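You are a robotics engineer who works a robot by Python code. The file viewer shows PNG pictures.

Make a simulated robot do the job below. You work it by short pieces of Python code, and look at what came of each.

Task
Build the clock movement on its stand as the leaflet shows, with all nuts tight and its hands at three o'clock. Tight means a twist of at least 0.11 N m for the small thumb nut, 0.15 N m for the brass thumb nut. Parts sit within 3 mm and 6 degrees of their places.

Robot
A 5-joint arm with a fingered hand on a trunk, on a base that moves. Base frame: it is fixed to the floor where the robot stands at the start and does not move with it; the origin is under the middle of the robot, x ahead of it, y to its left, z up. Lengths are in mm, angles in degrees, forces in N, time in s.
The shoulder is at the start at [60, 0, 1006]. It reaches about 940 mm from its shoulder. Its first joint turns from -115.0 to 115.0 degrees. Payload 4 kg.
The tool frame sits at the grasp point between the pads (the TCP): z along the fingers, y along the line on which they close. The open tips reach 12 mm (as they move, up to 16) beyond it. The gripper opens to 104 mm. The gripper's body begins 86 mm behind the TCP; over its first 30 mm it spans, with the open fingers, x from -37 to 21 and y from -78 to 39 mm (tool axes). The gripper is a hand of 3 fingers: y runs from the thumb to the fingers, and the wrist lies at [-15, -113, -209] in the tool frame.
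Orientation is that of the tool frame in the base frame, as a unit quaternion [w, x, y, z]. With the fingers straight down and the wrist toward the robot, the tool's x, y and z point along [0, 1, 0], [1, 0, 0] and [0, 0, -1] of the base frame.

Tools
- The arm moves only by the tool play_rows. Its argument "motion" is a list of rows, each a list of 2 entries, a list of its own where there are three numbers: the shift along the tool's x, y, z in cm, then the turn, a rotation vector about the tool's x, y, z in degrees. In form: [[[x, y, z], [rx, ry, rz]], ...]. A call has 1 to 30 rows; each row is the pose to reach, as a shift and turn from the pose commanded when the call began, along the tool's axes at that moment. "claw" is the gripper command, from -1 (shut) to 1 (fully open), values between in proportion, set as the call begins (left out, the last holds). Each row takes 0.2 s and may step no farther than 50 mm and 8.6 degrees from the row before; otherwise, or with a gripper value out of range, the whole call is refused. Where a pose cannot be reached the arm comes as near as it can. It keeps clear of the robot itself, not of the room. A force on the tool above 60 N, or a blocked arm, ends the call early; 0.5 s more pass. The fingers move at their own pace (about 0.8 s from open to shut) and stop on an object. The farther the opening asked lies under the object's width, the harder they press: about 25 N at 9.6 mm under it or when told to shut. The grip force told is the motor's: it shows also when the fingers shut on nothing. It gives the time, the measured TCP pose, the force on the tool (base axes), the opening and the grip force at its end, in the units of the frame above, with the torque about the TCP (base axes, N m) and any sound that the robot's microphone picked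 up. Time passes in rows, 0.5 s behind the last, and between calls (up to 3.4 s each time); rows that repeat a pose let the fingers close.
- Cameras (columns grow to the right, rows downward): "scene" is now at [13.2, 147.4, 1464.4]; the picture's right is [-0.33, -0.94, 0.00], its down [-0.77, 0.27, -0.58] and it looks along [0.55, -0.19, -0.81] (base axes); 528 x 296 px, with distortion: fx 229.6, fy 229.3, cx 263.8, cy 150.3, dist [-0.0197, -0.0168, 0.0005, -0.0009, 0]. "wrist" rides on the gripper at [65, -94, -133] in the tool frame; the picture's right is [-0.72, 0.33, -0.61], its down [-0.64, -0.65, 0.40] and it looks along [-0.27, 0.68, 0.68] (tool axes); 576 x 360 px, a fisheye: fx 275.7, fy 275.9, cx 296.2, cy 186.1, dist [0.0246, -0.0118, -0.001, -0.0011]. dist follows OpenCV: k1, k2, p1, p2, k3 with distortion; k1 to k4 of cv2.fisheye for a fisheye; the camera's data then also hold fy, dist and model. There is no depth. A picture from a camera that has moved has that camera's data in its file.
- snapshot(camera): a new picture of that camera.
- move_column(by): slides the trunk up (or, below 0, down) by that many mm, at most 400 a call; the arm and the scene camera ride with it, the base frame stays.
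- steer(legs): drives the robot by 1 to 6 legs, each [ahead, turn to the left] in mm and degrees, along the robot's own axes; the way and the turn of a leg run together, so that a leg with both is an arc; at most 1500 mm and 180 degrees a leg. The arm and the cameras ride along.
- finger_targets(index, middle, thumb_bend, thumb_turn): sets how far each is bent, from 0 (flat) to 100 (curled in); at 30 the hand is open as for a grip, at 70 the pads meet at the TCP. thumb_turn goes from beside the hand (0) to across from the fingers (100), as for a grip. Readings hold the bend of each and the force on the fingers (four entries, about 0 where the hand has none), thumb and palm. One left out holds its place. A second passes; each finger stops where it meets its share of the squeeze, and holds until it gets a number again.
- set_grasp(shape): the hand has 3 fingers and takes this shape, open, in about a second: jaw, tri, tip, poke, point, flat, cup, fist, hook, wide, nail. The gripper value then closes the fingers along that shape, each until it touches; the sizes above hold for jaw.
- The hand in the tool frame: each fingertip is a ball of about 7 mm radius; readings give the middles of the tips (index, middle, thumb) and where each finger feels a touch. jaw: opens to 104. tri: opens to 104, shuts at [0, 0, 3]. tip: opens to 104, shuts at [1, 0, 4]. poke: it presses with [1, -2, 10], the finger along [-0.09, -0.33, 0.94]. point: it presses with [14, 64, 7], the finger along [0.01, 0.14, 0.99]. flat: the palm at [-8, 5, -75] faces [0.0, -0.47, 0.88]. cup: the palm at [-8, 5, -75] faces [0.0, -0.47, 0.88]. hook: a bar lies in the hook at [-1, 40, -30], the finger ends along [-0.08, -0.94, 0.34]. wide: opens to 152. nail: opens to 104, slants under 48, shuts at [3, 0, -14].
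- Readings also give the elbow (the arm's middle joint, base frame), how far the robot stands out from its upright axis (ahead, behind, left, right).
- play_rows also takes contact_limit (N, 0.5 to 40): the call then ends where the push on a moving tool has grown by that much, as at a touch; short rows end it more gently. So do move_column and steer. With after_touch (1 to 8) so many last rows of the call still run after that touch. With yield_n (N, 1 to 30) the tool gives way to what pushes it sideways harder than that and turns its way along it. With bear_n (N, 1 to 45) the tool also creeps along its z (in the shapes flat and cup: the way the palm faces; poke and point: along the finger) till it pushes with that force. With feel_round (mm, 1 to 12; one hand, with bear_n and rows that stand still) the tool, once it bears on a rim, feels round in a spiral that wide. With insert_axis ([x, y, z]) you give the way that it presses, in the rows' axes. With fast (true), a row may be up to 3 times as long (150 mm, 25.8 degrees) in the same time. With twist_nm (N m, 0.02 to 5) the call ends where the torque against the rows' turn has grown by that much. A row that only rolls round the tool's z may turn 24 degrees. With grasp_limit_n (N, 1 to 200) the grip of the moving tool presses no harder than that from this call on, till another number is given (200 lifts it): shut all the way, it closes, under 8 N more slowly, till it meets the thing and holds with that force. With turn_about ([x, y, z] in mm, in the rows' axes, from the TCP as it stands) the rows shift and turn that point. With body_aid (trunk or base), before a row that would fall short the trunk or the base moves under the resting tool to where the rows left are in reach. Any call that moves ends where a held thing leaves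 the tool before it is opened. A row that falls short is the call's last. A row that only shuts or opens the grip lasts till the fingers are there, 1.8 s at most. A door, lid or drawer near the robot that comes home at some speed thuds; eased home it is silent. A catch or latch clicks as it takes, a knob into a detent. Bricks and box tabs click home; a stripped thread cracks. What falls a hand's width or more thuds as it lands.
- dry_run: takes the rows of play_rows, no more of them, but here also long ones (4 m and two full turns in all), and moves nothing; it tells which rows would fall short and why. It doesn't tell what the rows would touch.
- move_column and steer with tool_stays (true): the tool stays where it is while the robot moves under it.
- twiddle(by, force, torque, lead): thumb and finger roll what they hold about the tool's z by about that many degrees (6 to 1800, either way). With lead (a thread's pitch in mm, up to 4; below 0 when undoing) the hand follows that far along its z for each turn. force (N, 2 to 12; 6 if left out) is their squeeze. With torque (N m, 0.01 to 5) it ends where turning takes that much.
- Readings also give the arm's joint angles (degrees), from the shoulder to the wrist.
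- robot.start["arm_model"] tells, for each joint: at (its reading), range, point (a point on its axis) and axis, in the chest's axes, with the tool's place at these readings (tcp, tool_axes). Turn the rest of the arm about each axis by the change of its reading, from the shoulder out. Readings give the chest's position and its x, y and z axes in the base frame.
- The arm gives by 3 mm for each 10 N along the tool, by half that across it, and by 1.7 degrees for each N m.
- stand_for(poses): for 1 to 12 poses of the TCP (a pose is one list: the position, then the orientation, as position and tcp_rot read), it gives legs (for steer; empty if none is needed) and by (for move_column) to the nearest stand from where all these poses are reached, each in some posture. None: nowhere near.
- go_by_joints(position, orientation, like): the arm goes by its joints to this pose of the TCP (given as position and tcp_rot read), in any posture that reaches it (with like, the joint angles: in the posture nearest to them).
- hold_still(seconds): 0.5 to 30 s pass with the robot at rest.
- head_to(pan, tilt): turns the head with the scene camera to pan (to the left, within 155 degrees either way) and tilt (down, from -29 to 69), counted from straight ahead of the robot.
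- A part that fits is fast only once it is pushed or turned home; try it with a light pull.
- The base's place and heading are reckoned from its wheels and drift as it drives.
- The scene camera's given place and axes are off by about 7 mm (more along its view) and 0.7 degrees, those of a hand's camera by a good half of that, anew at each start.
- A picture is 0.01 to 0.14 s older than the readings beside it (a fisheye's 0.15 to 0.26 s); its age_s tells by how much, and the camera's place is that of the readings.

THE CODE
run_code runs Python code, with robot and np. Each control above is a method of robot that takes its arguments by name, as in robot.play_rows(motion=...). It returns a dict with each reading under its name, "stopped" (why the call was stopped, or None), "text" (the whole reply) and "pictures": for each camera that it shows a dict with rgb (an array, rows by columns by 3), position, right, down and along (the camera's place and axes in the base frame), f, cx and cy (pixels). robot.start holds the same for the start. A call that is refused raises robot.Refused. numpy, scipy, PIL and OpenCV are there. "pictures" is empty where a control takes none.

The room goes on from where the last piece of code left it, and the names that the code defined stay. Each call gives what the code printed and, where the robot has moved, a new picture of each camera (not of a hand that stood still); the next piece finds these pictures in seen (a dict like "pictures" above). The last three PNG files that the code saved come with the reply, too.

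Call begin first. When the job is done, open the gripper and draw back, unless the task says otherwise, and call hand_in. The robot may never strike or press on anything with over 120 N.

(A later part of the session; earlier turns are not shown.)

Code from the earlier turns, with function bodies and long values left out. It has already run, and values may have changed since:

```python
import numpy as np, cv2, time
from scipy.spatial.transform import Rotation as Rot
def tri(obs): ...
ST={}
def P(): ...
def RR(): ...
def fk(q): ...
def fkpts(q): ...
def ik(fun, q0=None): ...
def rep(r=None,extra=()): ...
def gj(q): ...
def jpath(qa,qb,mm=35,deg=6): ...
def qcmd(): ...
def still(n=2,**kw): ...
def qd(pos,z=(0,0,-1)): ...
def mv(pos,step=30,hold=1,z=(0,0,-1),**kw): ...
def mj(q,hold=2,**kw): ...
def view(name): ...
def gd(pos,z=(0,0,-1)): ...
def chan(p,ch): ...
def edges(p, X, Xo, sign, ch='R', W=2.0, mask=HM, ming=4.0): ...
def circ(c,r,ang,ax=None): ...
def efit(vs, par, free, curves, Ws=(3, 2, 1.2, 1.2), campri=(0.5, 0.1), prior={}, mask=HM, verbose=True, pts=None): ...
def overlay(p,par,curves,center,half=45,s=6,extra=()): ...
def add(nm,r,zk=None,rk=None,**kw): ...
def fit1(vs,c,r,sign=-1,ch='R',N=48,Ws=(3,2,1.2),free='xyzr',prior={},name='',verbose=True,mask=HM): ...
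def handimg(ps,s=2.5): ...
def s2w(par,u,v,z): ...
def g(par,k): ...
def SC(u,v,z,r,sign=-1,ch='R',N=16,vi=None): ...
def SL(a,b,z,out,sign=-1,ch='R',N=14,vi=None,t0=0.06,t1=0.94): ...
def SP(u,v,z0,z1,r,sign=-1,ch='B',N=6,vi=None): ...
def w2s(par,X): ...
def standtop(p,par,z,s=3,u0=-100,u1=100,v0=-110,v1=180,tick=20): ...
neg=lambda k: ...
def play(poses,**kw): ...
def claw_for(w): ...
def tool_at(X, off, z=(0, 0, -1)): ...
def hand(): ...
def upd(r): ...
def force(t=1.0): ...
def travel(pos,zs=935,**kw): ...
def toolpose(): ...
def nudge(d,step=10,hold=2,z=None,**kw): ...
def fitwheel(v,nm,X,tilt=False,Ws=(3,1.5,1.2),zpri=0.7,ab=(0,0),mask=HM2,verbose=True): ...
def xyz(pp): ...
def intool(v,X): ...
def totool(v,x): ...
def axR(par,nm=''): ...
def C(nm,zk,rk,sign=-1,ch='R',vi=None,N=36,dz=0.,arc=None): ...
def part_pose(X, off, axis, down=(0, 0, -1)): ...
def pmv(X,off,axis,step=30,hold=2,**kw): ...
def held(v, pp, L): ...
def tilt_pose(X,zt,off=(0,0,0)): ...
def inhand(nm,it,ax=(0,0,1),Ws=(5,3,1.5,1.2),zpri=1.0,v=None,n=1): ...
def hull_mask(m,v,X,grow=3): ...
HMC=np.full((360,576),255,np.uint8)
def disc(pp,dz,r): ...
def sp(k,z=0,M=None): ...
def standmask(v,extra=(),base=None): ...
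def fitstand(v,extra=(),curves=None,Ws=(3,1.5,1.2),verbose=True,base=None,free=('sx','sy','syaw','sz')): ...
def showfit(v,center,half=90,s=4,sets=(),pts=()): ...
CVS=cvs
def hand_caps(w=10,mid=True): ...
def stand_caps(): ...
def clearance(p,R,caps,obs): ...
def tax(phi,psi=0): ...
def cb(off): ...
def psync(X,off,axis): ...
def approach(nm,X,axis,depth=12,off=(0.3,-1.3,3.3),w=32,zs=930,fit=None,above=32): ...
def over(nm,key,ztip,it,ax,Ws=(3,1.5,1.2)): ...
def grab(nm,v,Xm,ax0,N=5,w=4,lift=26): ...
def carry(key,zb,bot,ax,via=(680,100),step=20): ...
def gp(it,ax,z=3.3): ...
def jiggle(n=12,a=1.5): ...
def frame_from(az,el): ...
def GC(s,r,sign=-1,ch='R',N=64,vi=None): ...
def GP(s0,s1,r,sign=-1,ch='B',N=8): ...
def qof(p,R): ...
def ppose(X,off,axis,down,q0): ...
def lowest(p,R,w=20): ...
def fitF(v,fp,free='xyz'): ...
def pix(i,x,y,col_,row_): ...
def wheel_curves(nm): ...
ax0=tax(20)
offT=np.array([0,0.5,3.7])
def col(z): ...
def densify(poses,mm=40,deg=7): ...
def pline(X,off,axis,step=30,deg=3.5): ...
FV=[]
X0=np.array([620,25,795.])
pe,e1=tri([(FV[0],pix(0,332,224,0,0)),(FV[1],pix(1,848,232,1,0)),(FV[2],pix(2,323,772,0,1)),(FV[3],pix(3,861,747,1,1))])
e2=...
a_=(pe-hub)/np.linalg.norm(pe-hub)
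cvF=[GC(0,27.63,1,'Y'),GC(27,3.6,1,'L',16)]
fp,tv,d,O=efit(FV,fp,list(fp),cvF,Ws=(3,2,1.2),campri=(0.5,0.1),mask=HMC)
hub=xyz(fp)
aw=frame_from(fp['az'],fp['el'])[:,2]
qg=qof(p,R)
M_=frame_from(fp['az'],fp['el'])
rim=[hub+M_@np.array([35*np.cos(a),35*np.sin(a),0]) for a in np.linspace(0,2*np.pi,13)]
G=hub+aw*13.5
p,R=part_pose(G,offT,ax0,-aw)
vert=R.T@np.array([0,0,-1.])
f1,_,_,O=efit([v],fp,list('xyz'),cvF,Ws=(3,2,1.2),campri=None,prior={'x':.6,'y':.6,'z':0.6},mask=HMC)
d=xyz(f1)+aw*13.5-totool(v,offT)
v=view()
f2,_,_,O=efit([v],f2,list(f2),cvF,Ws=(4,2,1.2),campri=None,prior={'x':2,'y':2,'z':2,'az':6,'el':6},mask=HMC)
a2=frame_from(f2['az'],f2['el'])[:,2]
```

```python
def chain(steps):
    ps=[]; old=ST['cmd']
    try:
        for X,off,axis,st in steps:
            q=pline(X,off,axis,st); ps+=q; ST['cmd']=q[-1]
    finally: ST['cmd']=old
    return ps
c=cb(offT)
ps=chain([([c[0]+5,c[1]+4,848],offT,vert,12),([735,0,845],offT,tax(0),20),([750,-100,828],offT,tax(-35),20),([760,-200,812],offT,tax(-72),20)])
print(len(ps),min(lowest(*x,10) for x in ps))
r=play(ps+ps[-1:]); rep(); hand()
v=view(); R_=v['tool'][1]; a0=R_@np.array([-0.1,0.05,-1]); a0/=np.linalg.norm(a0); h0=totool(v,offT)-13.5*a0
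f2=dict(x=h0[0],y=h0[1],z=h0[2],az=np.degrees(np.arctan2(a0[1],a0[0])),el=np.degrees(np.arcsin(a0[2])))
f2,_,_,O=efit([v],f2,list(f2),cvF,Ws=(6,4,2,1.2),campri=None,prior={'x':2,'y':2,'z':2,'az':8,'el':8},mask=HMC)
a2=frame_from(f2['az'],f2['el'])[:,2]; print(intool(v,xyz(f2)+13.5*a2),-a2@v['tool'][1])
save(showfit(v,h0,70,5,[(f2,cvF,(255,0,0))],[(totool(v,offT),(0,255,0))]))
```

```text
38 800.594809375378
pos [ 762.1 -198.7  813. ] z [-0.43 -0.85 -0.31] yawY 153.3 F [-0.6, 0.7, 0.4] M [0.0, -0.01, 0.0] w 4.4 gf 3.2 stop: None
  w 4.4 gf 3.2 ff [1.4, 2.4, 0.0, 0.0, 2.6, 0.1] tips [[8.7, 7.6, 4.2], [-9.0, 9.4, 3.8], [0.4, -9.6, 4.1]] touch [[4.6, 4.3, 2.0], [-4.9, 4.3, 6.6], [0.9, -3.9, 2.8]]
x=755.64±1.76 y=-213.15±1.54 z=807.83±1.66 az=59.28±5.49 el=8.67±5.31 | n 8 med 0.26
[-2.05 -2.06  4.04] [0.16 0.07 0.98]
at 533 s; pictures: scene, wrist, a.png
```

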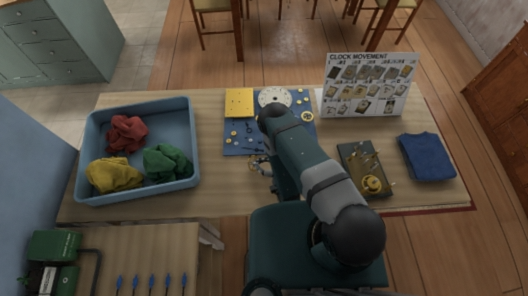

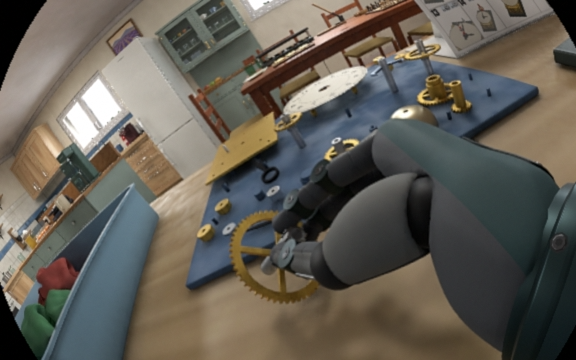

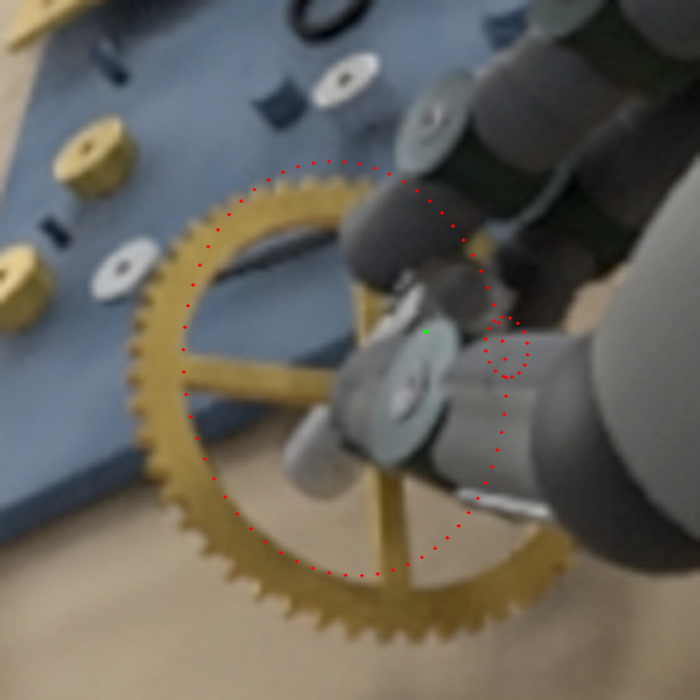

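```python
def fitfree(v,inits,Gt=None,sg=13.5):
    best=None; R_=v['tool'][1]
    for at_ in inits:
        a0=-R_@np.array(at_); a0/=np.linalg.norm(a0); h0=totool(v,offT if Gt is None else Gt)-sg*a0
        f2=dict(x=h0[0],y=h0[1],z=h0[2],az=np.degrees(np.arctan2(a0[1],a0[0])),el=np.degrees(np.arcsin(a0[2])))
        f2,_,_,O=efit([v],f2,list(f2),cvF,Ws=(6,4,2,1.2),campri=None,prior={'x':3,'y':3,'z':3,'az':8,'el':8},mask=HMC,verbose=False)
        n=sum(len(o[2]) for o in O)
        if best is None or n>best[0]: best=(n,f2)
    f2=best[1]; a2=frame_from(f2['az'],f2['el'])[:,2]; print(best[0],{k:round(x,1) for k,x in f2.items()},'grip pt',intool(v,xyz(f2)+13.5*a2),'axis',-a2@R_); return f2,a2
f2,a2=fitfree(v,[(-.35,-.15,.92),(-.2,-.2,.95),(-.3,-.3,.9),(-.45,-.1,.9)])
im1=showfit(v,xyz(f2),70,4,[(f2,cvF+[GC(-27,6,N=16)],(255,0,0))])
r=pmv(cb(offT)+[0,0,-22],offT,tax(-72),step=1.5,hold=0,contact_limit=1.3); rep(); hand()
v=view(); f3,a3=fitfree(v,[-a2@v['tool'][1],(-.35,-.15,.92),(-.2,-.2,.95)])
save(np.hstack([im1,showfit(v,xyz(f3),70,4,[(f3,cvF+[GC(-27,6,N=16)],(255,0,0))])]))
```

```text
19 {'x': 758.1, 'y': -212.4, 'z': 803.4, 'az': 72.5, 'el': 33.1} grip pt [-1.06 -1.19  4.04] axis [-0.26 -0.13  0.96]
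  extra: {'stopped in row 10': "the force on the tool changed by as much as was asked; the commanded pose now lies on the row's line, as far a"}
pos [ 762.3 -197.9  801. ] z [-0.43 -0.85 -0.31] yawY 153.0 F [-0.2, -0.4, 1.3] M [0.03, 0.02, -0.01] w 5.0 gf 0.4 stop: stopped in row 10: the force on the tool changed by as much as was asked; the commanded pose now lies on the row's line, as far along as the tool got
  w 5.0 gf 0.4 ff [1.1, 0.7, 0.0, 0.0, 1.0, 0.1] tips [[8.7, 7.6, 4.2], [-9.0, 9.4, 3.8], [0.4, -10.9, 2.3]] touch [[4.5, 3.9, 1.6], [-4.0, 5.3, 4.7], [-0.2, -4.4, 2.2]]
16 {'x': 758.2, 'y': -211.3, 'z': 791.1, 'az': 70.5, 'el': 36.7} grip pt [-0.69 -1.29  3.76] axis [-0.32 -0.1   0.94]
at 535 s; pictures: scene, wrist, a.png
```

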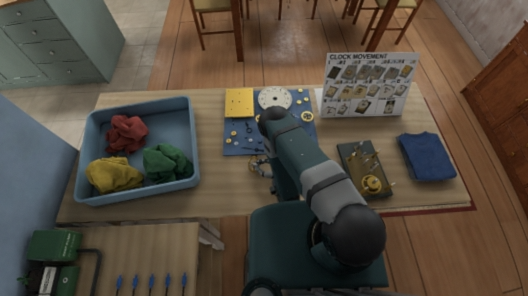

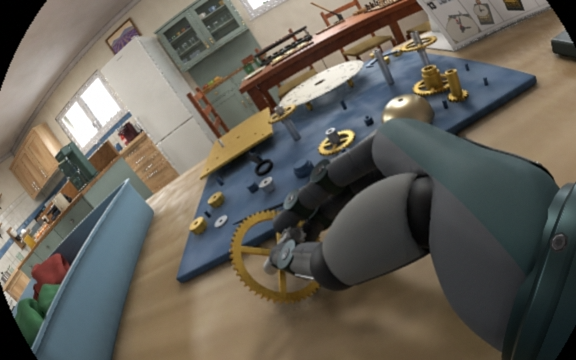

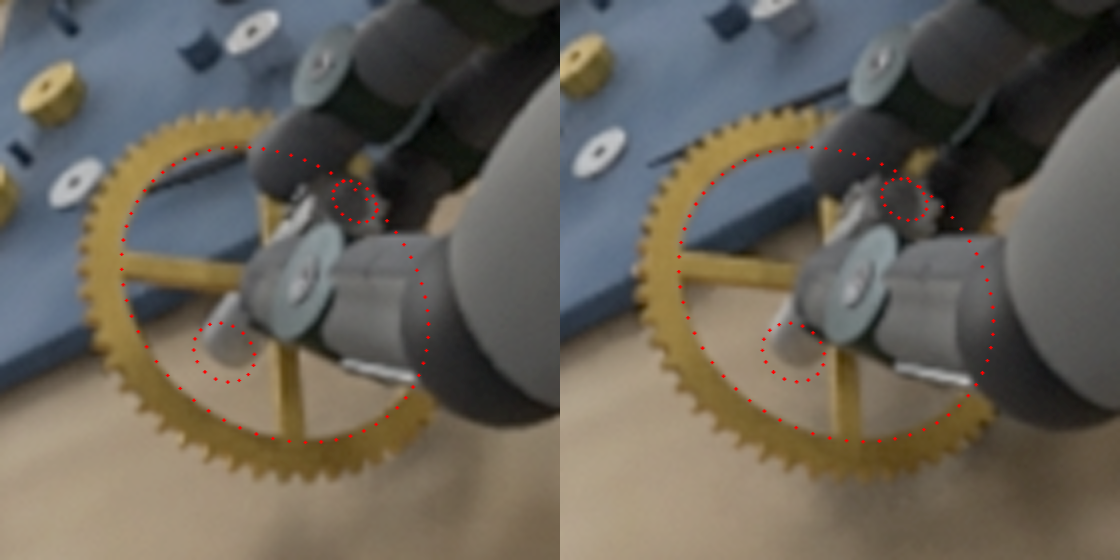

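```python
e_s=np.array([np.cos(np.radians(f3['az'])),np.sin(np.radians(f3['az'])),0])
def arc(th): th=np.radians(th); return (13.5*np.cos(th)-35*np.sin(th))*e_s+np.array([0,0,13.5*np.sin(th)+35*np.cos(th)])
c=cb(offT)-arc(f3['el'])-[0,0,0.7]; ims=[]; a3_=a3
for seg in (np.arange(33,8,-3),np.arange(6,-19,-3)):
    r=play([part_pose(c+arc(t),offT,tax(-72)) for t in seg],contact_limit=6); rep(); hand()
    v=view(); t=np.radians(seg[-1]); an=np.cos(t)*e_s+[0,0,np.sin(t)]
    f4,a4=fitfree(v,[-an@v['tool'][1],-a3_@v['tool'][1],-(an+a3_)@v['tool'][1]]); a3_=a4
    ims.append(showfit(v,xyz(f4),70,4,[(f4,cvF+[GC(-27,6,N=16)],(255,0,0))]))
    if r['stopped'] or f4['el']>seg[-1]+12: break
save(np.hstack(ims))
```

```text
pos [ 767.8 -182.3  800.2] z [-0.46 -0.83 -0.31] yawY 151.2 F [0.3, 0.6, 0.4] M [0.01, 0.0, 0.03] w 3.5 gf 2.7 stop: None
  w 3.5 gf 2.7 ff [1.9, 1.4, 0.0, 0.0, 2.8, 0.0] tips [[8.7, 7.6, 4.2], [-7.6, 9.1, 4.5], [-0.1, -10.9, 2.5]] touch [[4.9, 4.2, 3.4], [-4.1, 4.7, 4.2], [0.1, -3.9, 4.4]]
20 {'x': 762.0, 'y': -198.5, 'z': 791.3, 'az': 72.6, 'el': 27.6} grip pt [-0.85 -0.71  6.83] axis [-0.17 -0.18  0.97]
at 538 s; pictures: scene, wrist, a.png
```

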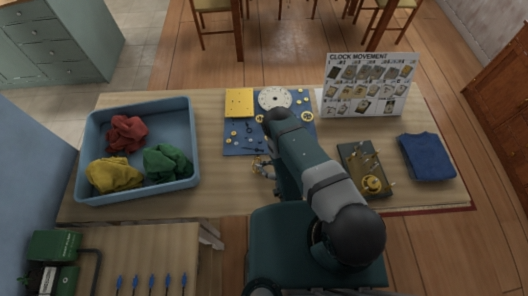

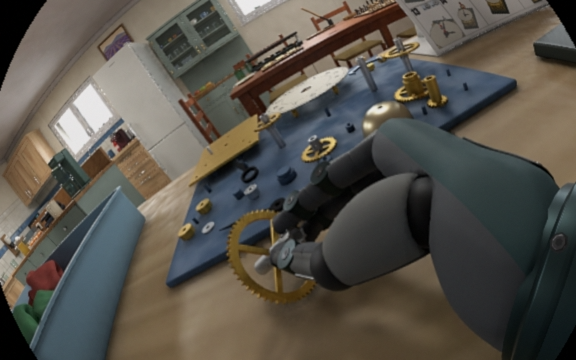

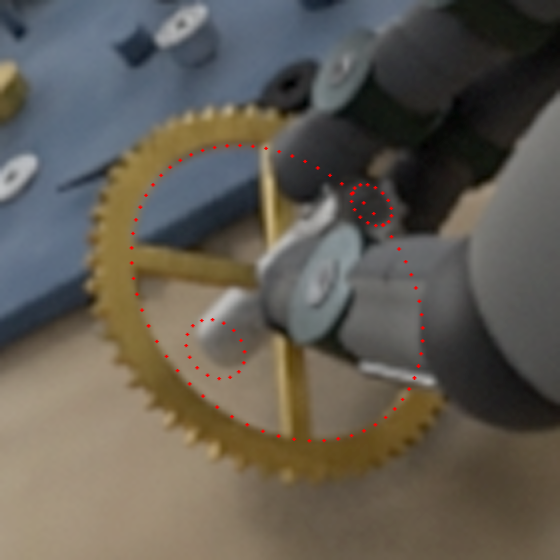

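```python
ims=[]
for ds,dz in [(7,-4),(7,-4)]:
    r=pmv(cb(offT)+e_s*ds+[0,0,dz],offT,tax(-72),step=1.5,hold=0,contact_limit=5); rep(); hand()
    v=view(); inits=[-frame_from(70,e)[:,2]@v['tool'][1] for e in (28,15,2,-10)]
    f4,a4=fitfree(v,inits,sg=16)
    ims.append(showfit(v,xyz(f4),70,4,[(f4,cvF+[GC(-27,6,N=16)],(255,0,0))]))
    if r['stopped']: break
save(np.hstack(ims))
```

```text
pos [ 770.1 -175.   796.1] z [-0.47 -0.82 -0.31] yawY 150.4 F [0.7, 1.1, 3.3] M [0.01, -0.03, -0.02] w 5.2 gf 4.7 stop: None
  w 5.2 gf 4.7 ff [2.8, 0.3, 0.1, 0.1, 2.2, 0.1] tips [[8.7, 7.6, 4.2], [-9.2, 8.4, 2.9], [0.9, -11.1, 2.8]] touch [[5.5, 5.4, 2.8], None, [1.2, -4.4, 4.7]]
26 {'x': 762.7, 'y': -193.5, 'z': 791.9, 'az': 72.8, 'el': 14.5} grip pt [ 1.23 -0.05  7.63] axis [ 0.06 -0.21  0.98]
Traceback (most recent call last):
  File "code74", line 3, in <module>
    r=pmv(cb(offT)+e_s*ds+[0,0,dz],offT,tax(-72),step=1.5,hold=0,contact_limit=5); rep(); hand()
IKErr: [ 770.69 -169.86  791.72] 1.3 [ -20.53   99.03  120.44 -115.     78.95]
at 539 s; pictures: scene, wrist
```

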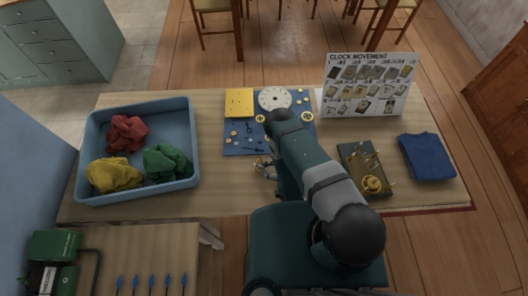

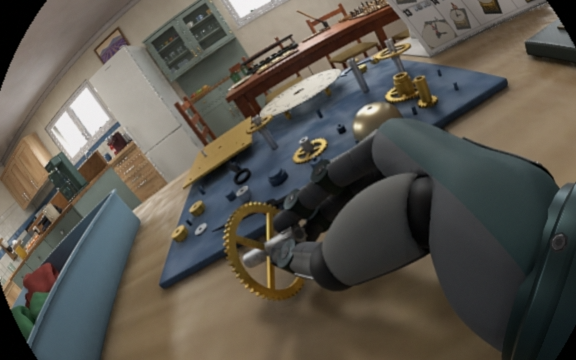

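```python
ims=[]; el=14
for ds,dz,ph in [(6,-3,-68),(5,-4,-65)]:
    r=pmv(cb(offT)+e_s*ds+[0,0,dz],offT,tax(ph),step=1.5,hold=0,contact_limit=5); rep(); hand()
    v=view(); inits=[-frame_from(70,el+e)[:,2]@v['tool'][1] for e in (0,-10,-20,-30)]
    f4,a4=fitfree(v,inits,sg=17); el=f4['el']
    ims.append(showfit(v,xyz(f4),70,4,[(f4,cvF+[GC(-27,6,N=16)],(255,0,0))]))
    if r['stopped']: break
save(np.hstack(ims))
```

```text
pos [ 772.9 -170.1  793.2] z [-0.46 -0.81 -0.37] yawY 150.2 F [0.7, 0.8, 2.3] M [-0.05, 0.03, 0.01] w 3.3 gf 2.5 stop: None
  w 3.3 gf 2.5 ff [4.4, 1.7, 0.0, 0.0, 3.8, 0.0] tips [[8.7, 7.6, 4.2], [-9.1, 8.6, 4.1], [-0.1, -10.2, 3.8]] touch [[6.9, 5.1, 5.1], [-4.3, 5.5, 2.3], [1.1, -3.6, 4.3]]
34 {'x': 763.6, 'y': -189.3, 'z': 792.2, 'az': 72.7, 'el': 3.9} grip pt [2.79 0.76 8.5 ] axis [ 0.3  -0.22  0.93]
pos [ 774.9 -164.6  790.1] z [-0.45 -0.79 -0.42] yawY 150.3 F [0.4, 1.2, 2.2] M [-0.01, 0.04, 0.02] w 3.3 gf 3.5 stop: None
  w 3.3 gf 3.5 ff [3.6, 1.7, 0.0, 0.0, 3.2, 0.0] tips [[8.7, 7.6, 4.2], [-7.7, 9.3, 4.2], [0.9, -10.7, 3.0]] touch [[5.2, 4.7, 6.1], [-4.9, 5.1, 1.3], [1.4, -4.8, 3.9]]
32 {'x': 764.3, 'y': -185.4, 'z': 790.1, 'az': 71.9, 'el': -8.1} grip pt [ 2.65  0.94 10.4 ] axis [ 0.54 -0.2   0.82]
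at 542 s; pictures: scene, wrist, a.png
```

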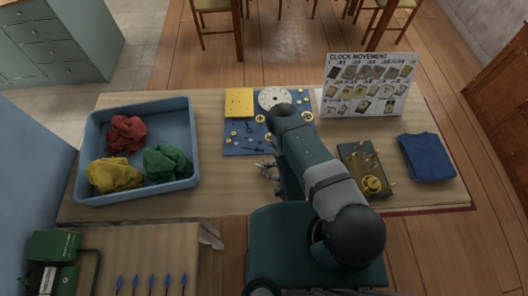

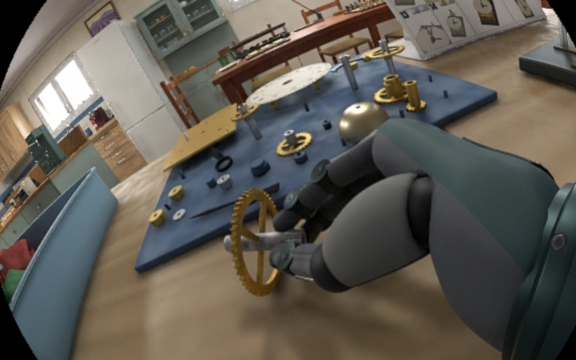

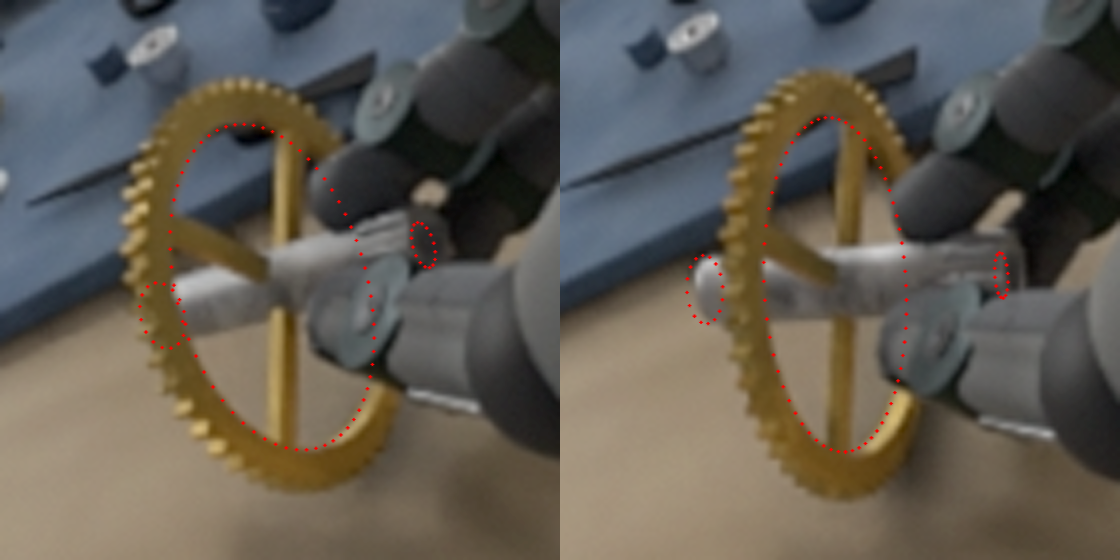

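```python
r=pmv(cb(offT)+e_s*5+[0,0,-5.5],offT,tax(-63),step=1.5,hold=0,contact_limit=5); rep(); hand()
v=view(); f4,a4=fitfree(v,[-frame_from(72,el+e)[:,2]@v['tool'][1] for e in (0,-10,-20)],sg=19)
r=still(3,claw=claw_for(24)); hand(); v1=view()
r=pmv(cb(offT)+e_s*25+[0,0,6],offT,tax(-62),step=3,hold=2,contact_limit=3); rep(); hand(); v2=view()
save(np.hstack([showfit(x,xyz(f4),70,3) for x in (v,v1,v2)]))
```

```text
pos [ 776.3 -159.   785. ] z [-0.45 -0.77 -0.45] yawY 150.0 F [-0.6, -0.7, 0.4] M [0.0, 0.02, 0.01] w 4.5 gf 2.5 stop: None
  w 4.5 gf 2.5 ff [3.9, 2.6, 0.0, 0.0, 3.9, 0.0] tips [[8.7, 7.6, 4.2], [-7.7, 9.3, 4.2], [0.3, -12.1, 2.7]] touch [[6.1, 4.4, 4.9], [-6.5, 5.2, 0.7], [0.3, -6.4, 4.2]]
25 {'x': 766.9, 'y': -179.4, 'z': 789.2, 'az': 72.0, 'el': -20.0} grip pt [4.18 0.29 8.97] axis [ 0.72 -0.2   0.67]
  w 22.3 gf 0.0 ff [0.0, 0.0, 0.0, 0.0, 0.1, 0.1] tips [[9.2, 20.2, 4.4], [-8.5, 18.4, 3.4], [0.1, -20.8, 2.3]] touch None
pos [ 784.8 -135.3  789.7] z [-0.48 -0.74 -0.47] yawY 147.2 F [0.1, -0.3, -0.3] M [0.03, -0.01, 0.03] w 22.3 gf 0.1 stop: None
  w 22.3 gf 0.1 ff [0.0, 0.1, 0.0, 0.0, 0.1, 0.0] tips [[9.2, 20.2, 4.4], [-8.5, 18.4, 3.4], [-0.5, -20.5, 3.0]] touch None
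at 548 s; pictures: scene, wrist, a.png
```

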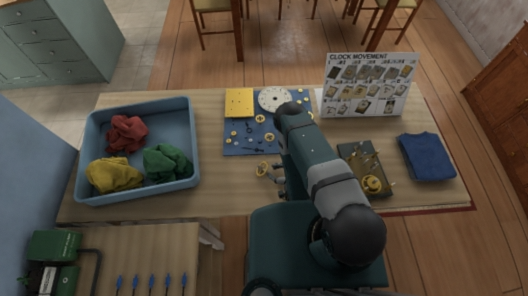

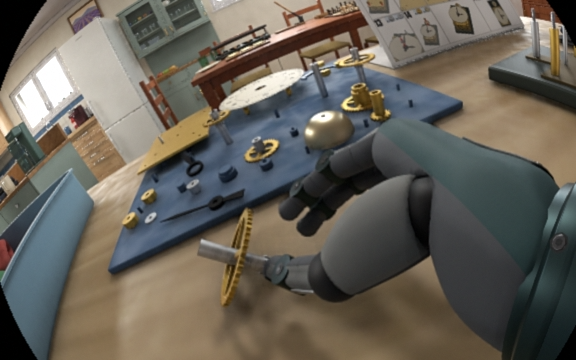

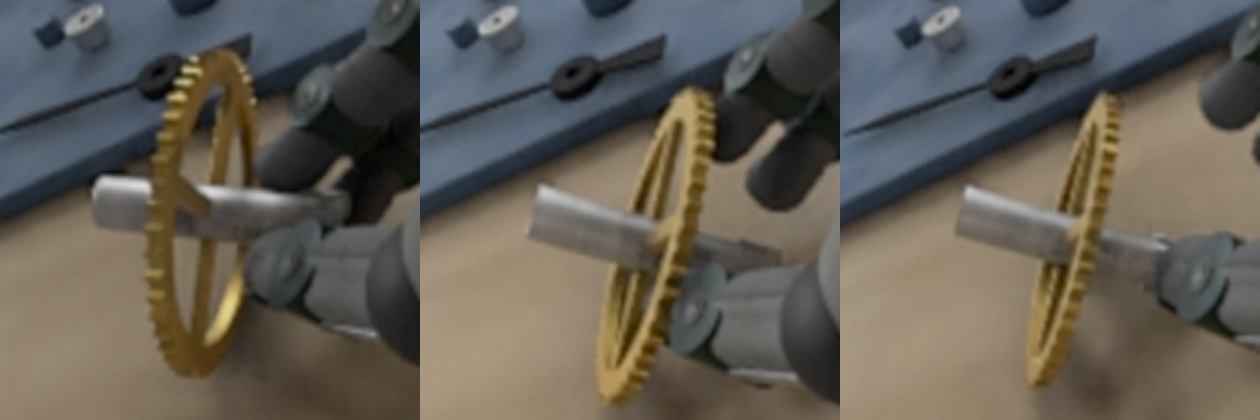

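```python
r=play(chain([(cb(offT)+e_s*10+[0,0,25],offT,tax(-60),10),([760,-130,880],offT,tax(0),25)])); col(1330); gd((750,-140,880)); FV=[]
for pos in [(800,-130,870),(740,-110,870),(710,-160,870),(790,-180,870)]:
    mv(pos,hold=3); FV.append(view())
a0=frame_from(252,46)[:,2]; h0=np.array([772,-165,786.])
X0=h0
save(np.vstack([np.hstack([overlay(FV[i],{},[],X0,65,4) for i in ii]) for ii in ((0,1),(2,3))]))
```

```text
Traceback (most recent call last):
  File "code77", line 1, in <module>
    r=play(chain([(cb(offT)+e_s*10+[0,0,25],offT,tax(-60),10),([760,-130,880],offT,tax(0),25)])); col(1330); gd((750,-140,880)); FV=[]
           ~~~~~^^^^^^^^^^^^^^^^^^^^^^^^^^^^^^^^^^^^^^^^^^^^^^^^^^^^^^^^^^^^^^^^^^^^^^^^^^^^^^^
  File "code71", line 5, in chain
    q=pline(X,off,axis,st); ps+=q; ST['cmd']=q[-1]
IKErr: [ 769.88 -129.37  854.42] 0.0 [-15.99  63.61 146.07 -82.02  24.19]
at 548 s; pictures: none, as the robot has not moved
```

```python
r=pmv(cb(offT)+e_s*10+[0,0,25],offT,tax(-60),10); r=upd(robot.move_column(by=100)); ST['cmd']=(P(),RR()); rep()
mj(qd((740,-140,890))[0]); gd((740,-140,890)); FV=[]
for pos in [(800,-130,870),(740,-110,870),(710,-160,870),(790,-180,870)]:
    mv(pos,hold=3); FV.append(view())
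X0=np.array([772,-165,786.])
save(np.vstack([np.hstack([overlay(FV[i],{},[],X0,65,4) for i in ii]) for ii in ((0,1),(2,3))]))
```

```text
pos [ 786.9 -127.7  914.3] z [-0.48 -0.72 -0.5 ] yawY 146.2 F [-0.3, -0.2, -0.3] M [-0.01, -0.01, 0.01] w 22.3 gf 0.0 stop: None
at 559 s; pictures: scene, wrist, a.png
```

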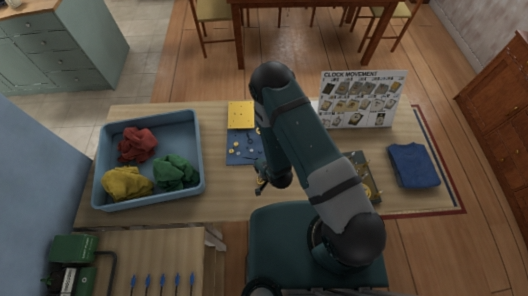

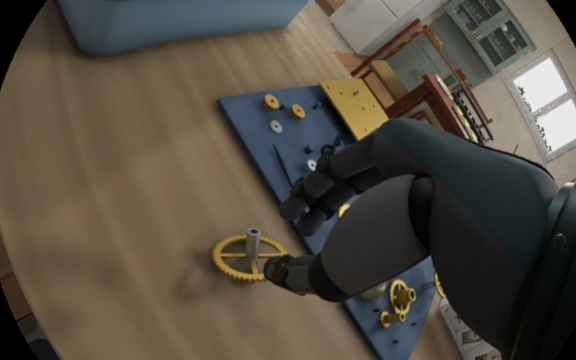

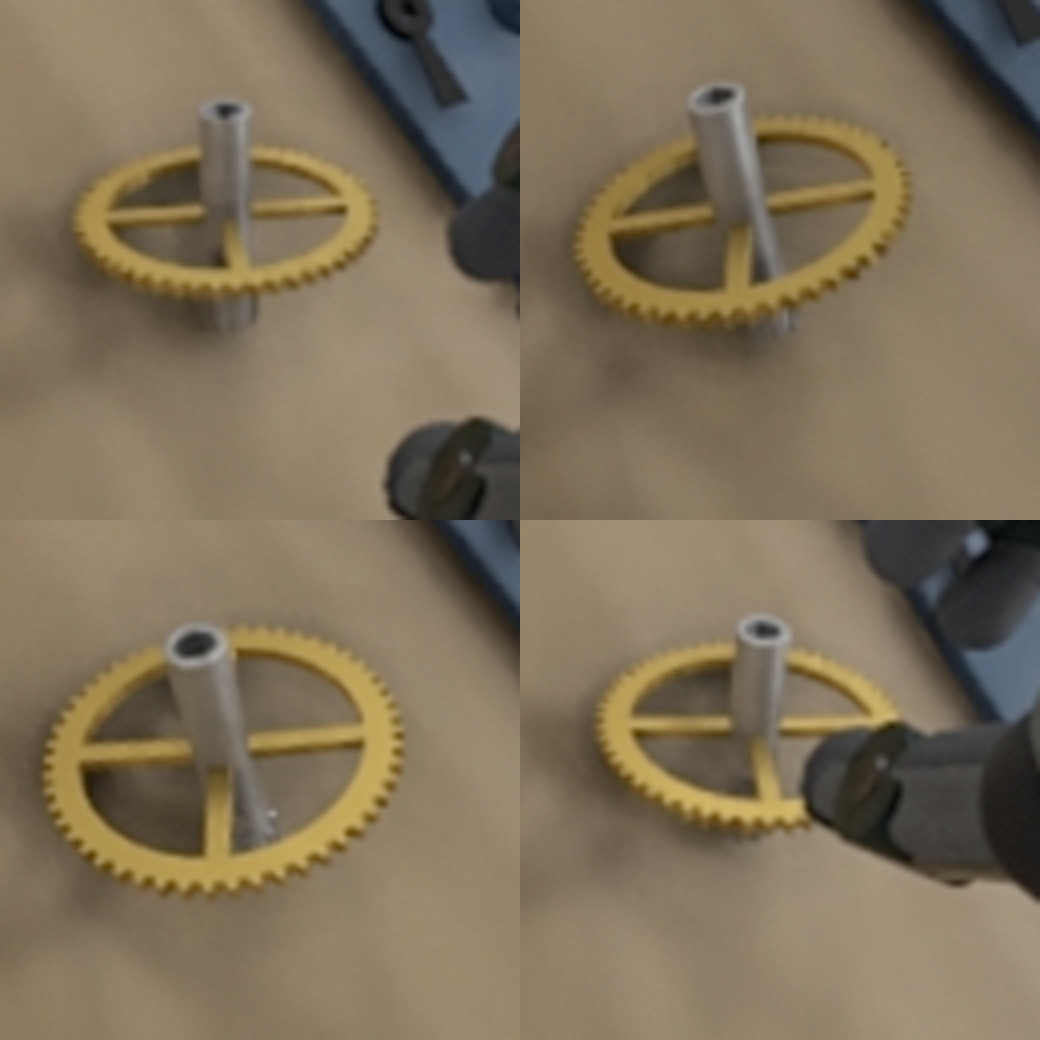

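```python
pe,e1=tri([(FV[0],pix(0,225,108,0,0)),(FV[1],pix(1,716,97,1,0)),(FV[2],pix(2,197,645,0,1)),(FV[3],pix(3,764,629,1,1))]); print(pe,e1)
hub,e2=tri([(FV[0],pix(0,228,210,0,0)),(FV[1],pix(1,742,207,1,0)),(FV[2],pix(2,222,742,0,1)),(FV[3],pix(3,757,722,1,1))]); print(hub,e2,np.linalg.norm(pe-hub))
a_=(pe-hub)/np.linalg.norm(pe-hub)
cvF=[GC(0,27.63,1,'R'),GC(23.8,3.6,1,'L',16)]
fp=dict(x=hub[0],y=hub[1],z=hub[2],az=np.degrees(np.arctan2(a_[1],a_[0])),el=np.degrees(np.arcsin(a_[2])))
fp,tv,d,O=efit(FV,fp,list(fp),cvF,Ws=(3,2,1.2),campri=(0.5,0.1),mask=HMC)
hub=xyz(fp); aw=frame_from(fp['az'],fp['el'])[:,2]; G=hub+aw*12
for q0 in ([-25,70,100,-20,-60],[-25,70,100,30,-120]):
    q,e=ppose(G,offT,tax(0),-aw,q0); p,R=fk(q); print(q,round(e,2),R.T,lowest(p,R,28),fkpts(q)[3],p+R@CP)
save(np.hstack([overlay(tv[i],fp,cvF+[GC(-30,6,N=16)],hub,55,4) for i in (0,1,2)]))
```

```text
[ 767.71 -197.1   802.02] [array([0.9, 0.3]), array([-0. , -1.5]), array([-0.1,  0.3]), array([-1. ,  0.6])]
[ 770.2  -179.64  784.19] [array([ 0.7, -0.3]), array([ 0.2, -1.5]), array([0.3, 0.9]), array([-1.3,  0.8])] 25.071402062447465
x=771.75±0.32 y=-180.02±0.27 z=787.13±0.43 az=-99.81±0.22 el=43.86±0.16 | n 250 med 0.09
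[-32.74  81.19  83.74  30.35 -60.9 ] 0.0 [[ 0.97  0.06  0.23]
 [ 0.2  -0.7  -0.68]
 [ 0.12  0.71 -0.69]] 774.4672415155055 [ 706.33 -260.67 1017.37] [ 798.45 -215.65  965.1 ]
[-32.74  81.19  83.74  30.35 -60.9 ] 0.0 [[ 0.97  0.06  0.23]
 [ 0.2  -0.7  -0.68]
 [ 0.12  0.71 -0.69]] 774.4672415155059 [ 706.33 -260.67 1017.37] [ 798.45 -215.65  965.1 ]
at 559 s; pictures: a.png
```

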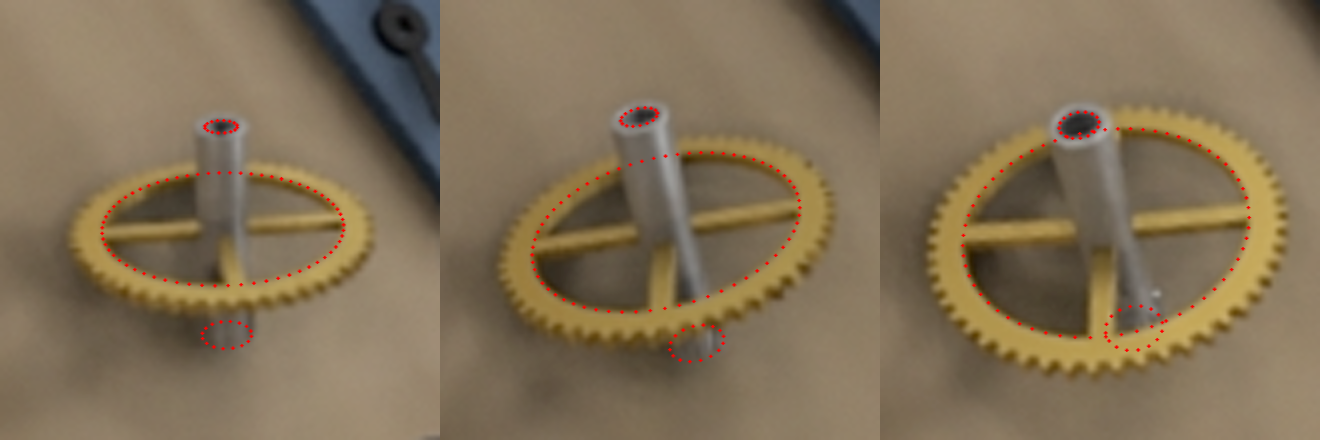

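```python
qg=q; p,R=fk(qg)
def along(X,q0): 
    q,e=ppose(X,offT,tax(0),-aw,q0); assert e<0.5; return q
still(2,claw=claw_for(26))
q1=along(G+aw*55+[0,0,15],qg); print(min(lowest(*x,26) for x in jpath(qcmd(),q1))); mj(q1,hold=0); gj(q1)
def amv(X,step=4,hold=2,**kw):
    a=cb(offT); n=max(1,int(np.ceil(np.linalg.norm(X-a)/step))); ps=[fk(along(a+(X-a)*k/n,qg)) for k in range(1,n+1)]; return play(densify(ps)+ps[-1:]*hold,**kw)
amv(G+aw*28,15,3)
def fitG(v):
    f1,_,_,O=efit([v],fp,list('xyz'),cvF,Ws=(3,2,1.2),campri=None,prior={'x':1,'y':1,'z':0.7},mask=HMC); d=xyz(f1)+aw*12-totool(v,offT); print(d@ST['cmd'][1]); return f1,d
v=view(); f1,d=fitG(v); r=amv(cb(offT)+d,contact_limit=2); rep()
v=view(); f1,d=fitG(v)
if np.linalg.norm(d)>0.8: amv(cb(offT)+d*.8); v=view(); f1,d=fitG(v)
save(showfit(v,G,70,5,[(f1,cvF,(255,0,0))],[(totool(v,offT),(0,255,0))]))
```

```text
795.3387083427173
x=771.92±0.11 y=-181.30±0.28 z=786.97±0.55 | n 28 med 0.16
[ 0.15  0.06 26.81]
pos [ 769.8 -192.8  799.2] z [ 0.13  0.71 -0.69] yawY -74.1 F [-0.5, -0.2, -0.2] M [0.01, 0.02, 0.02] w 23.0 gf 0.0 stop: None
x=772.59±0.14 y=-181.52±0.28 z=786.81±0.65 | n 15 med 0.29
[0.5  1.   0.85]
x=772.39±0.14 y=-181.43±0.27 z=786.61±0.61 | n 16 med 0.20
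[-0.34  0.28 -0.4 ]
at 567 s; pictures: scene, wrist, a.png
```

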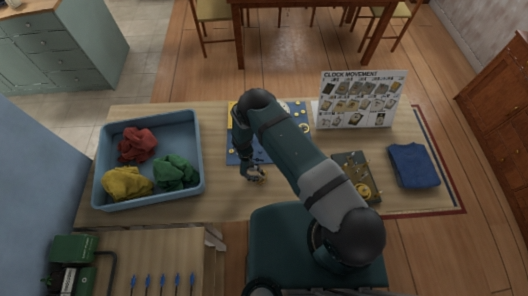

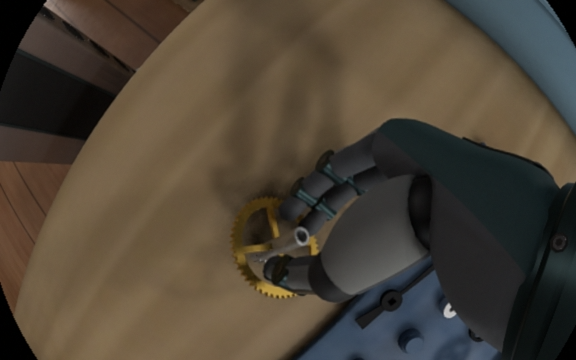

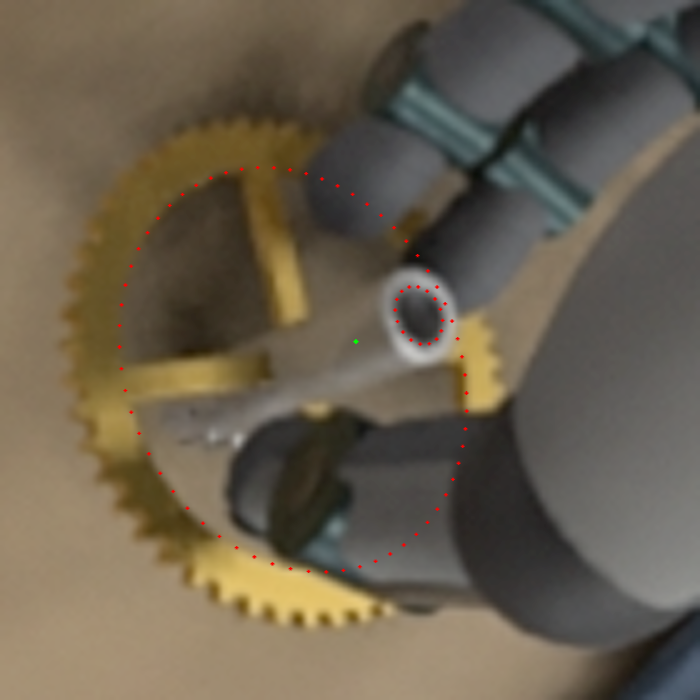

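```python
r=still(6,claw=claw_for(2.6),grasp_limit_n=12); hand()
r=amv(cb(offT)+[0,0,16],4,0); hand()
c=cb(offT); qa=qcmd(); ps=[]
for k in range(1,13):
    dn=-aw*(1-k/12)+np.array([0,0,-1.])*k/12; qa,e=ppose(c+[-10*k/12,0,4*k/12],offT,tax(0),dn/np.linalg.norm(dn),qa); assert e<.5; ps.append(fk(qa))
print(qa); r=play(densify(ps)+ps[-1:]*2); rep(); hand()
v,pq,it,bot,ax=inhand('centre',(0,0.5,-8),(0,0,1),Ws=(6,4,2,1.2),zpri=2)
save(overlay(v,pq,wheel_curves('centre'),xyz(pq)-[0,0,15],70,5))
```

```text
w 4.5 gf 6.1 ff [2.0, 4.1, 0.0, 0.1, 4.9, 0.0] tips [[9.2, 7.0, 4.3], [-7.7, 9.1, 4.2], [1.7, -10.7, 3.1]] touch [[4.0, 4.5, 3.6], [-4.1, 6.0, 4.0], [0.2, -4.3, 3.0]]
  w 4.2 gf 4.7 ff [1.6, 3.1, 0.0, 0.1, 2.9, 0.0] tips [[7.8, 8.3, 3.2], [-8.5, 9.9, 3.4], [1.7, -10.7, 3.1]] touch [[4.4, 4.9, 4.5], [-6.4, 4.2, 4.1], [-0.1, -4.0, 3.2]]
[-26.15  76.39 120.47 -53.88   0.01]
pos [ 760.7 -189.8  820.5] z [ 0. -0. -1.] yawY -153.3 F [0.1, -0.1, 0.0] M [0.0, -0.03, -0.02] w 4.2 gf 4.7 stop: None
  w 4.2 gf 4.7 ff [2.6, 3.2, 0.0, 0.1, 4.0, 0.0] tips [[8.2, 7.5, 4.4], [-8.5, 9.9, 3.4], [1.7, -10.7, 3.1]] touch [[5.5, 3.7, 4.1], [-5.0, 4.9, 3.8], [0.8, -3.0, 3.2]]
  top [ 0.14  1.27 -9.31] bottom [-0.21 -1.14 44.64] axis deg [-0.37 -2.55]
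at 575 s; pictures: scene, wrist, a.png
```

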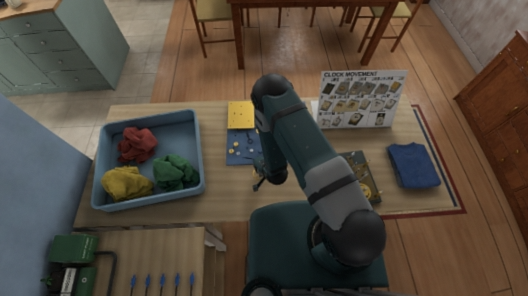

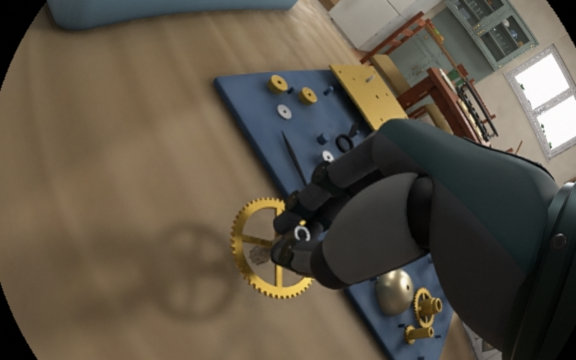

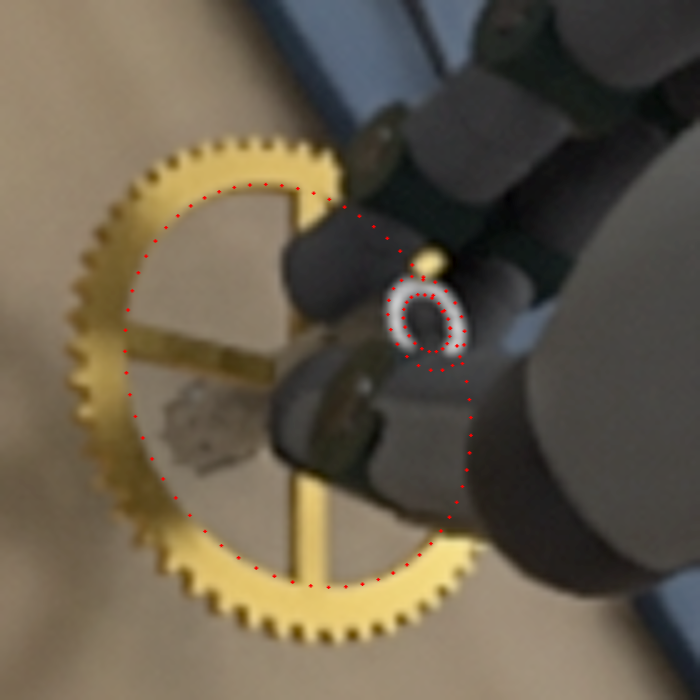

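```python
t=sp('centre',908)
ps=chain([([735,-50,785],bot,ax,25),([725,105,790],bot,ax,25),([725,120,908],bot,ax,25),(t,bot,ax,20)])
r=play(ps+ps[-1:]*3); rep(); hand()
v,pq,M,it,bot,ax,d=over('centre','centre',898,it,ax,Ws=(4,2,1.2))
save(showfit(v,xyz(pq)-[0,0,70],120,3,[(M,CVS,(0,255,0)),(pq,wheel_curves('centre'),(255,0,0))],[(totool(v,bot),(255,255,0)),(sp('centre',898,M),(0,255,255))]))
```

```text
pos [795.3 268.8 952.6] z [-0.04  0.03 -1.  ] yawY 135.7 F [0.0, -0.2, -0.7] M [-0.02, -0.02, 0.02] w 4.2 gf 4.5 stop: None
  w 4.2 gf 4.5 ff [2.6, 2.2, 0.1, 0.1, 2.8, 0.0] tips [[8.7, 8.1, 4.2], [-8.5, 9.9, 3.4], [1.7, -10.7, 3.1]] touch [[5.1, 4.5, 3.8], [-4.8, 5.2, 4.1], [1.5, -3.7, 2.4]]
  top [ 0.55  1.32 -8.25] bottom [-1.29 -0.66 45.68] axis deg [-1.95 -2.1 ]
sx=794.74±0.10 sy=268.83±0.14 syaw=189.13±0.08 sz=0.27±0.27 | n 114 med 0.24
  target-bottom [ 0.   -1.06 -8.73] tilt [-0.77 -1.42]
at 581 s; pictures: scene, wrist, a.png
```

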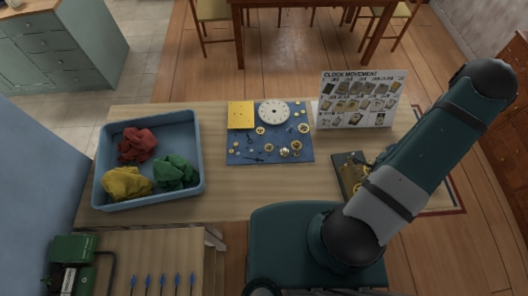

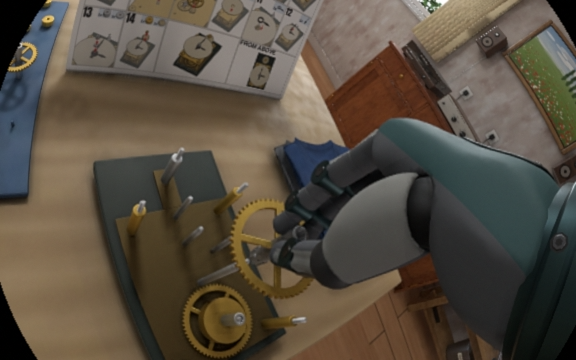

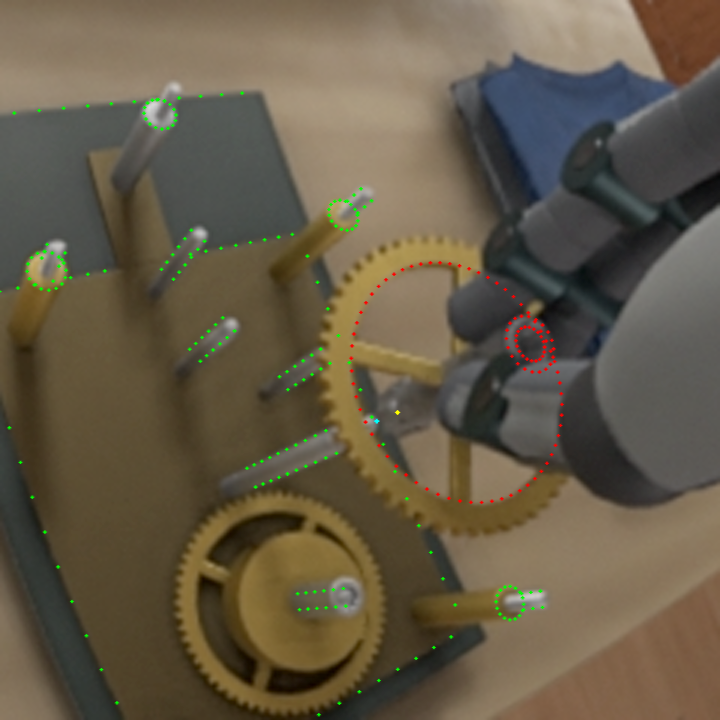

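```python
lib22=r'''
def chain(steps):
    ps=[]; old=ST['cmd']
    try:
        for X,off,axis,st in steps:
            q=pline(X,off,axis,st); ps+=q; ST['cmd']=q[-1]
    finally: ST['cmd']=old
    return ps
def gp(it,ax,z=3.5): return it+ax*(z-it[2])/ax[2]
def qof(p,R): return ik(lambda a,b,q: np.r_[a-p,300*Rot.from_matrix(R.T@b).as_rotvec()])[0]
def lowest(p,R,w=20): return min(min((p+R@np.array(a))[2],(p+R@np.array(b))[2])-r for a,b,r in hand_caps(w))
def show(nm,S,half=70,s=4): 
    return showfit(S['v'],xyz(S['pq'])-[0,0,30],half,s,[(S['M'],CVS,(0,255,0)),(S['pq'],wheel_curves(nm),(255,0,0))],[(totool(S['v'],S['bot']),(255,255,0))])
def meas(nm,key,ztip,S,Ws=(3,1.5,1.2)):
    S['v'],S['pq'],S['M'],S['it'],S['bot'],S['ax'],S['d']=over(nm,key,ztip,S['it'],S['ax'],Ws); S['zb']=ztip-S['d'][2]; return S
def align(nm,key,ztip,S,gap=3,tol=0.5,n=3):
    for k in range(n):
        pmv(cb(S['bot'])+S['d']+[0,0,gap],S['bot'],S['ax'],step=5,hold=2); meas(nm,key,ztip,S)
        if np.hypot(*S['d'][:2])<tol: break
    return S
def sink(nm,key,ztip,S,stages,lim=1.6,step=2,centre=True):
    for zb in stages:
        R=ST['cmd'][1]; vert=R.T@np.array([0,0,-1.]); gpt=gp(S['it'],S['ax'])
        if centre and S['zb']<ztip-6:
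            dd=sp(key,0,S['M'])-totool(S['v'],gpt); dd=np.clip(dd[:2],-1.2,1.2)
        else: dd=np.zeros(2)
        r=pmv(cb(gpt)+np.r_[dd,zb-S['zb']],gpt,vert,step=step,hold=1,contact_limit=lim); rep(); hand()
        meas(nm,key,ztip,S); print('  bottom z %.1f'%S['zb'])
        if r['stopped'] or S['zb']>zb+4: return False
    return True
'''
open('lib22.py','w').write(lib22); exec(lib22)
S=dict(v=v,pq=pq,M=M,it=it,bot=bot,ax=ax,d=d); align('centre','centre',898,S); im1=show('centre',S)
ok=sink('centre','centre',898,S,[888,868,840]); save(np.hstack([im1,show('centre',S)]))
```

```text
top [ 0.44  1.35 -8.06] bottom [-1.19 -0.48 45.89] axis deg [-1.72 -1.94]
sx=794.65±0.11 sy=268.20±0.14 syaw=189.15±0.08 sz=-0.12±0.27 | n 109 med 0.28
  target-bottom [ 0.2  -0.12 -3.26] tilt [ 0.25 -0.  ]
pos [794.4 267.9 934.7] z [-0.05  0.   -1.  ] yawY 133.7 F [-0.2, -0.8, -0.3] M [0.0, 0.03, 0.02] w 4.2 gf 4.0 stop: None
  w 4.2 gf 4.0 ff [2.5, 2.2, 0.0, 0.0, 2.8, 0.1] tips [[8.7, 8.1, 4.2], [-8.5, 9.9, 3.4], [1.7, -10.7, 3.1]] touch [[4.9, 3.9, 4.2], [-5.2, 4.7, 4.3], [0.9, -4.2, 3.1]]
  top [ 0.53  1.26 -8.2 ] bottom [-1.3  -0.57 45.74] axis deg [-1.94 -1.94]
sx=793.66±0.11 sy=268.02±0.14 syaw=189.04±0.08 sz=-0.04±0.25 | n 105 med 0.24
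  target-bottom [-0.3  -0.45  9.47] tilt [ 0.08 -0.14]
  bottom z 888.5
pos [794.1 267.6 912.6] z [-0.05  0.   -1.  ] yawY 133.7 F [0.2, 0.7, -1.0] M [0.0, 0.03, 0.0] w 4.2 gf 3.8 stop: None
  w 4.2 gf 3.8 ff [2.5, 2.2, 0.0, 0.1, 2.9, 0.0] tips [[8.7, 8.1, 4.2], [-8.5, 9.9, 3.4], [1.7, -10.7, 3.1]] touch [[4.9, 4.0, 3.8], [-4.4, 4.8, 3.5], [0.8, -3.6, 3.3]]
  top [ 0.64  1.05 -8.52] bottom [-1.46 -0.71 45.41] axis deg [-2.23 -1.87]
sx=793.02±0.14 sy=268.35±0.13 syaw=189.07±0.08 sz=0.25±0.26 | n 95 med 0.22
  target-bottom [-0.84  0.19 30.75] tilt [-0.07 -0.4 ]
  bottom z 867.2
pos [793.3 267.9 886.5] z [-0.05  0.   -1.  ] yawY 133.7 F [0.0, -0.1, -0.3] M [-0.04, 0.01, -0.01] w 4.1 gf 3.6 stop: None
  w 4.1 gf 3.6 ff [2.2, 2.1, 0.1, 0.0, 3.4, 0.0] tips [[8.7, 8.1, 4.2], [-8.5, 9.9, 3.4], [1.7, -10.7, 3.1]] touch [[5.5, 3.9, 3.6], [-5.5, 4.2, 2.5], [1.1, -4.1, 2.2]]
  top [ 0.81  1.29 -8.15] bottom [-2.46 -1.2  45.69] axis deg [-3.47 -2.63]
sx=793.52±0.15 sy=268.48±0.13 syaw=189.09±0.08 sz=-0.26±0.25 | n 92 med 0.24
  target-bottom [-0.59 -0.41 57.25] tilt [-1.5 -0.7]
  bottom z 840.8
at 590 s; pictures: scene, wrist, a.png
```

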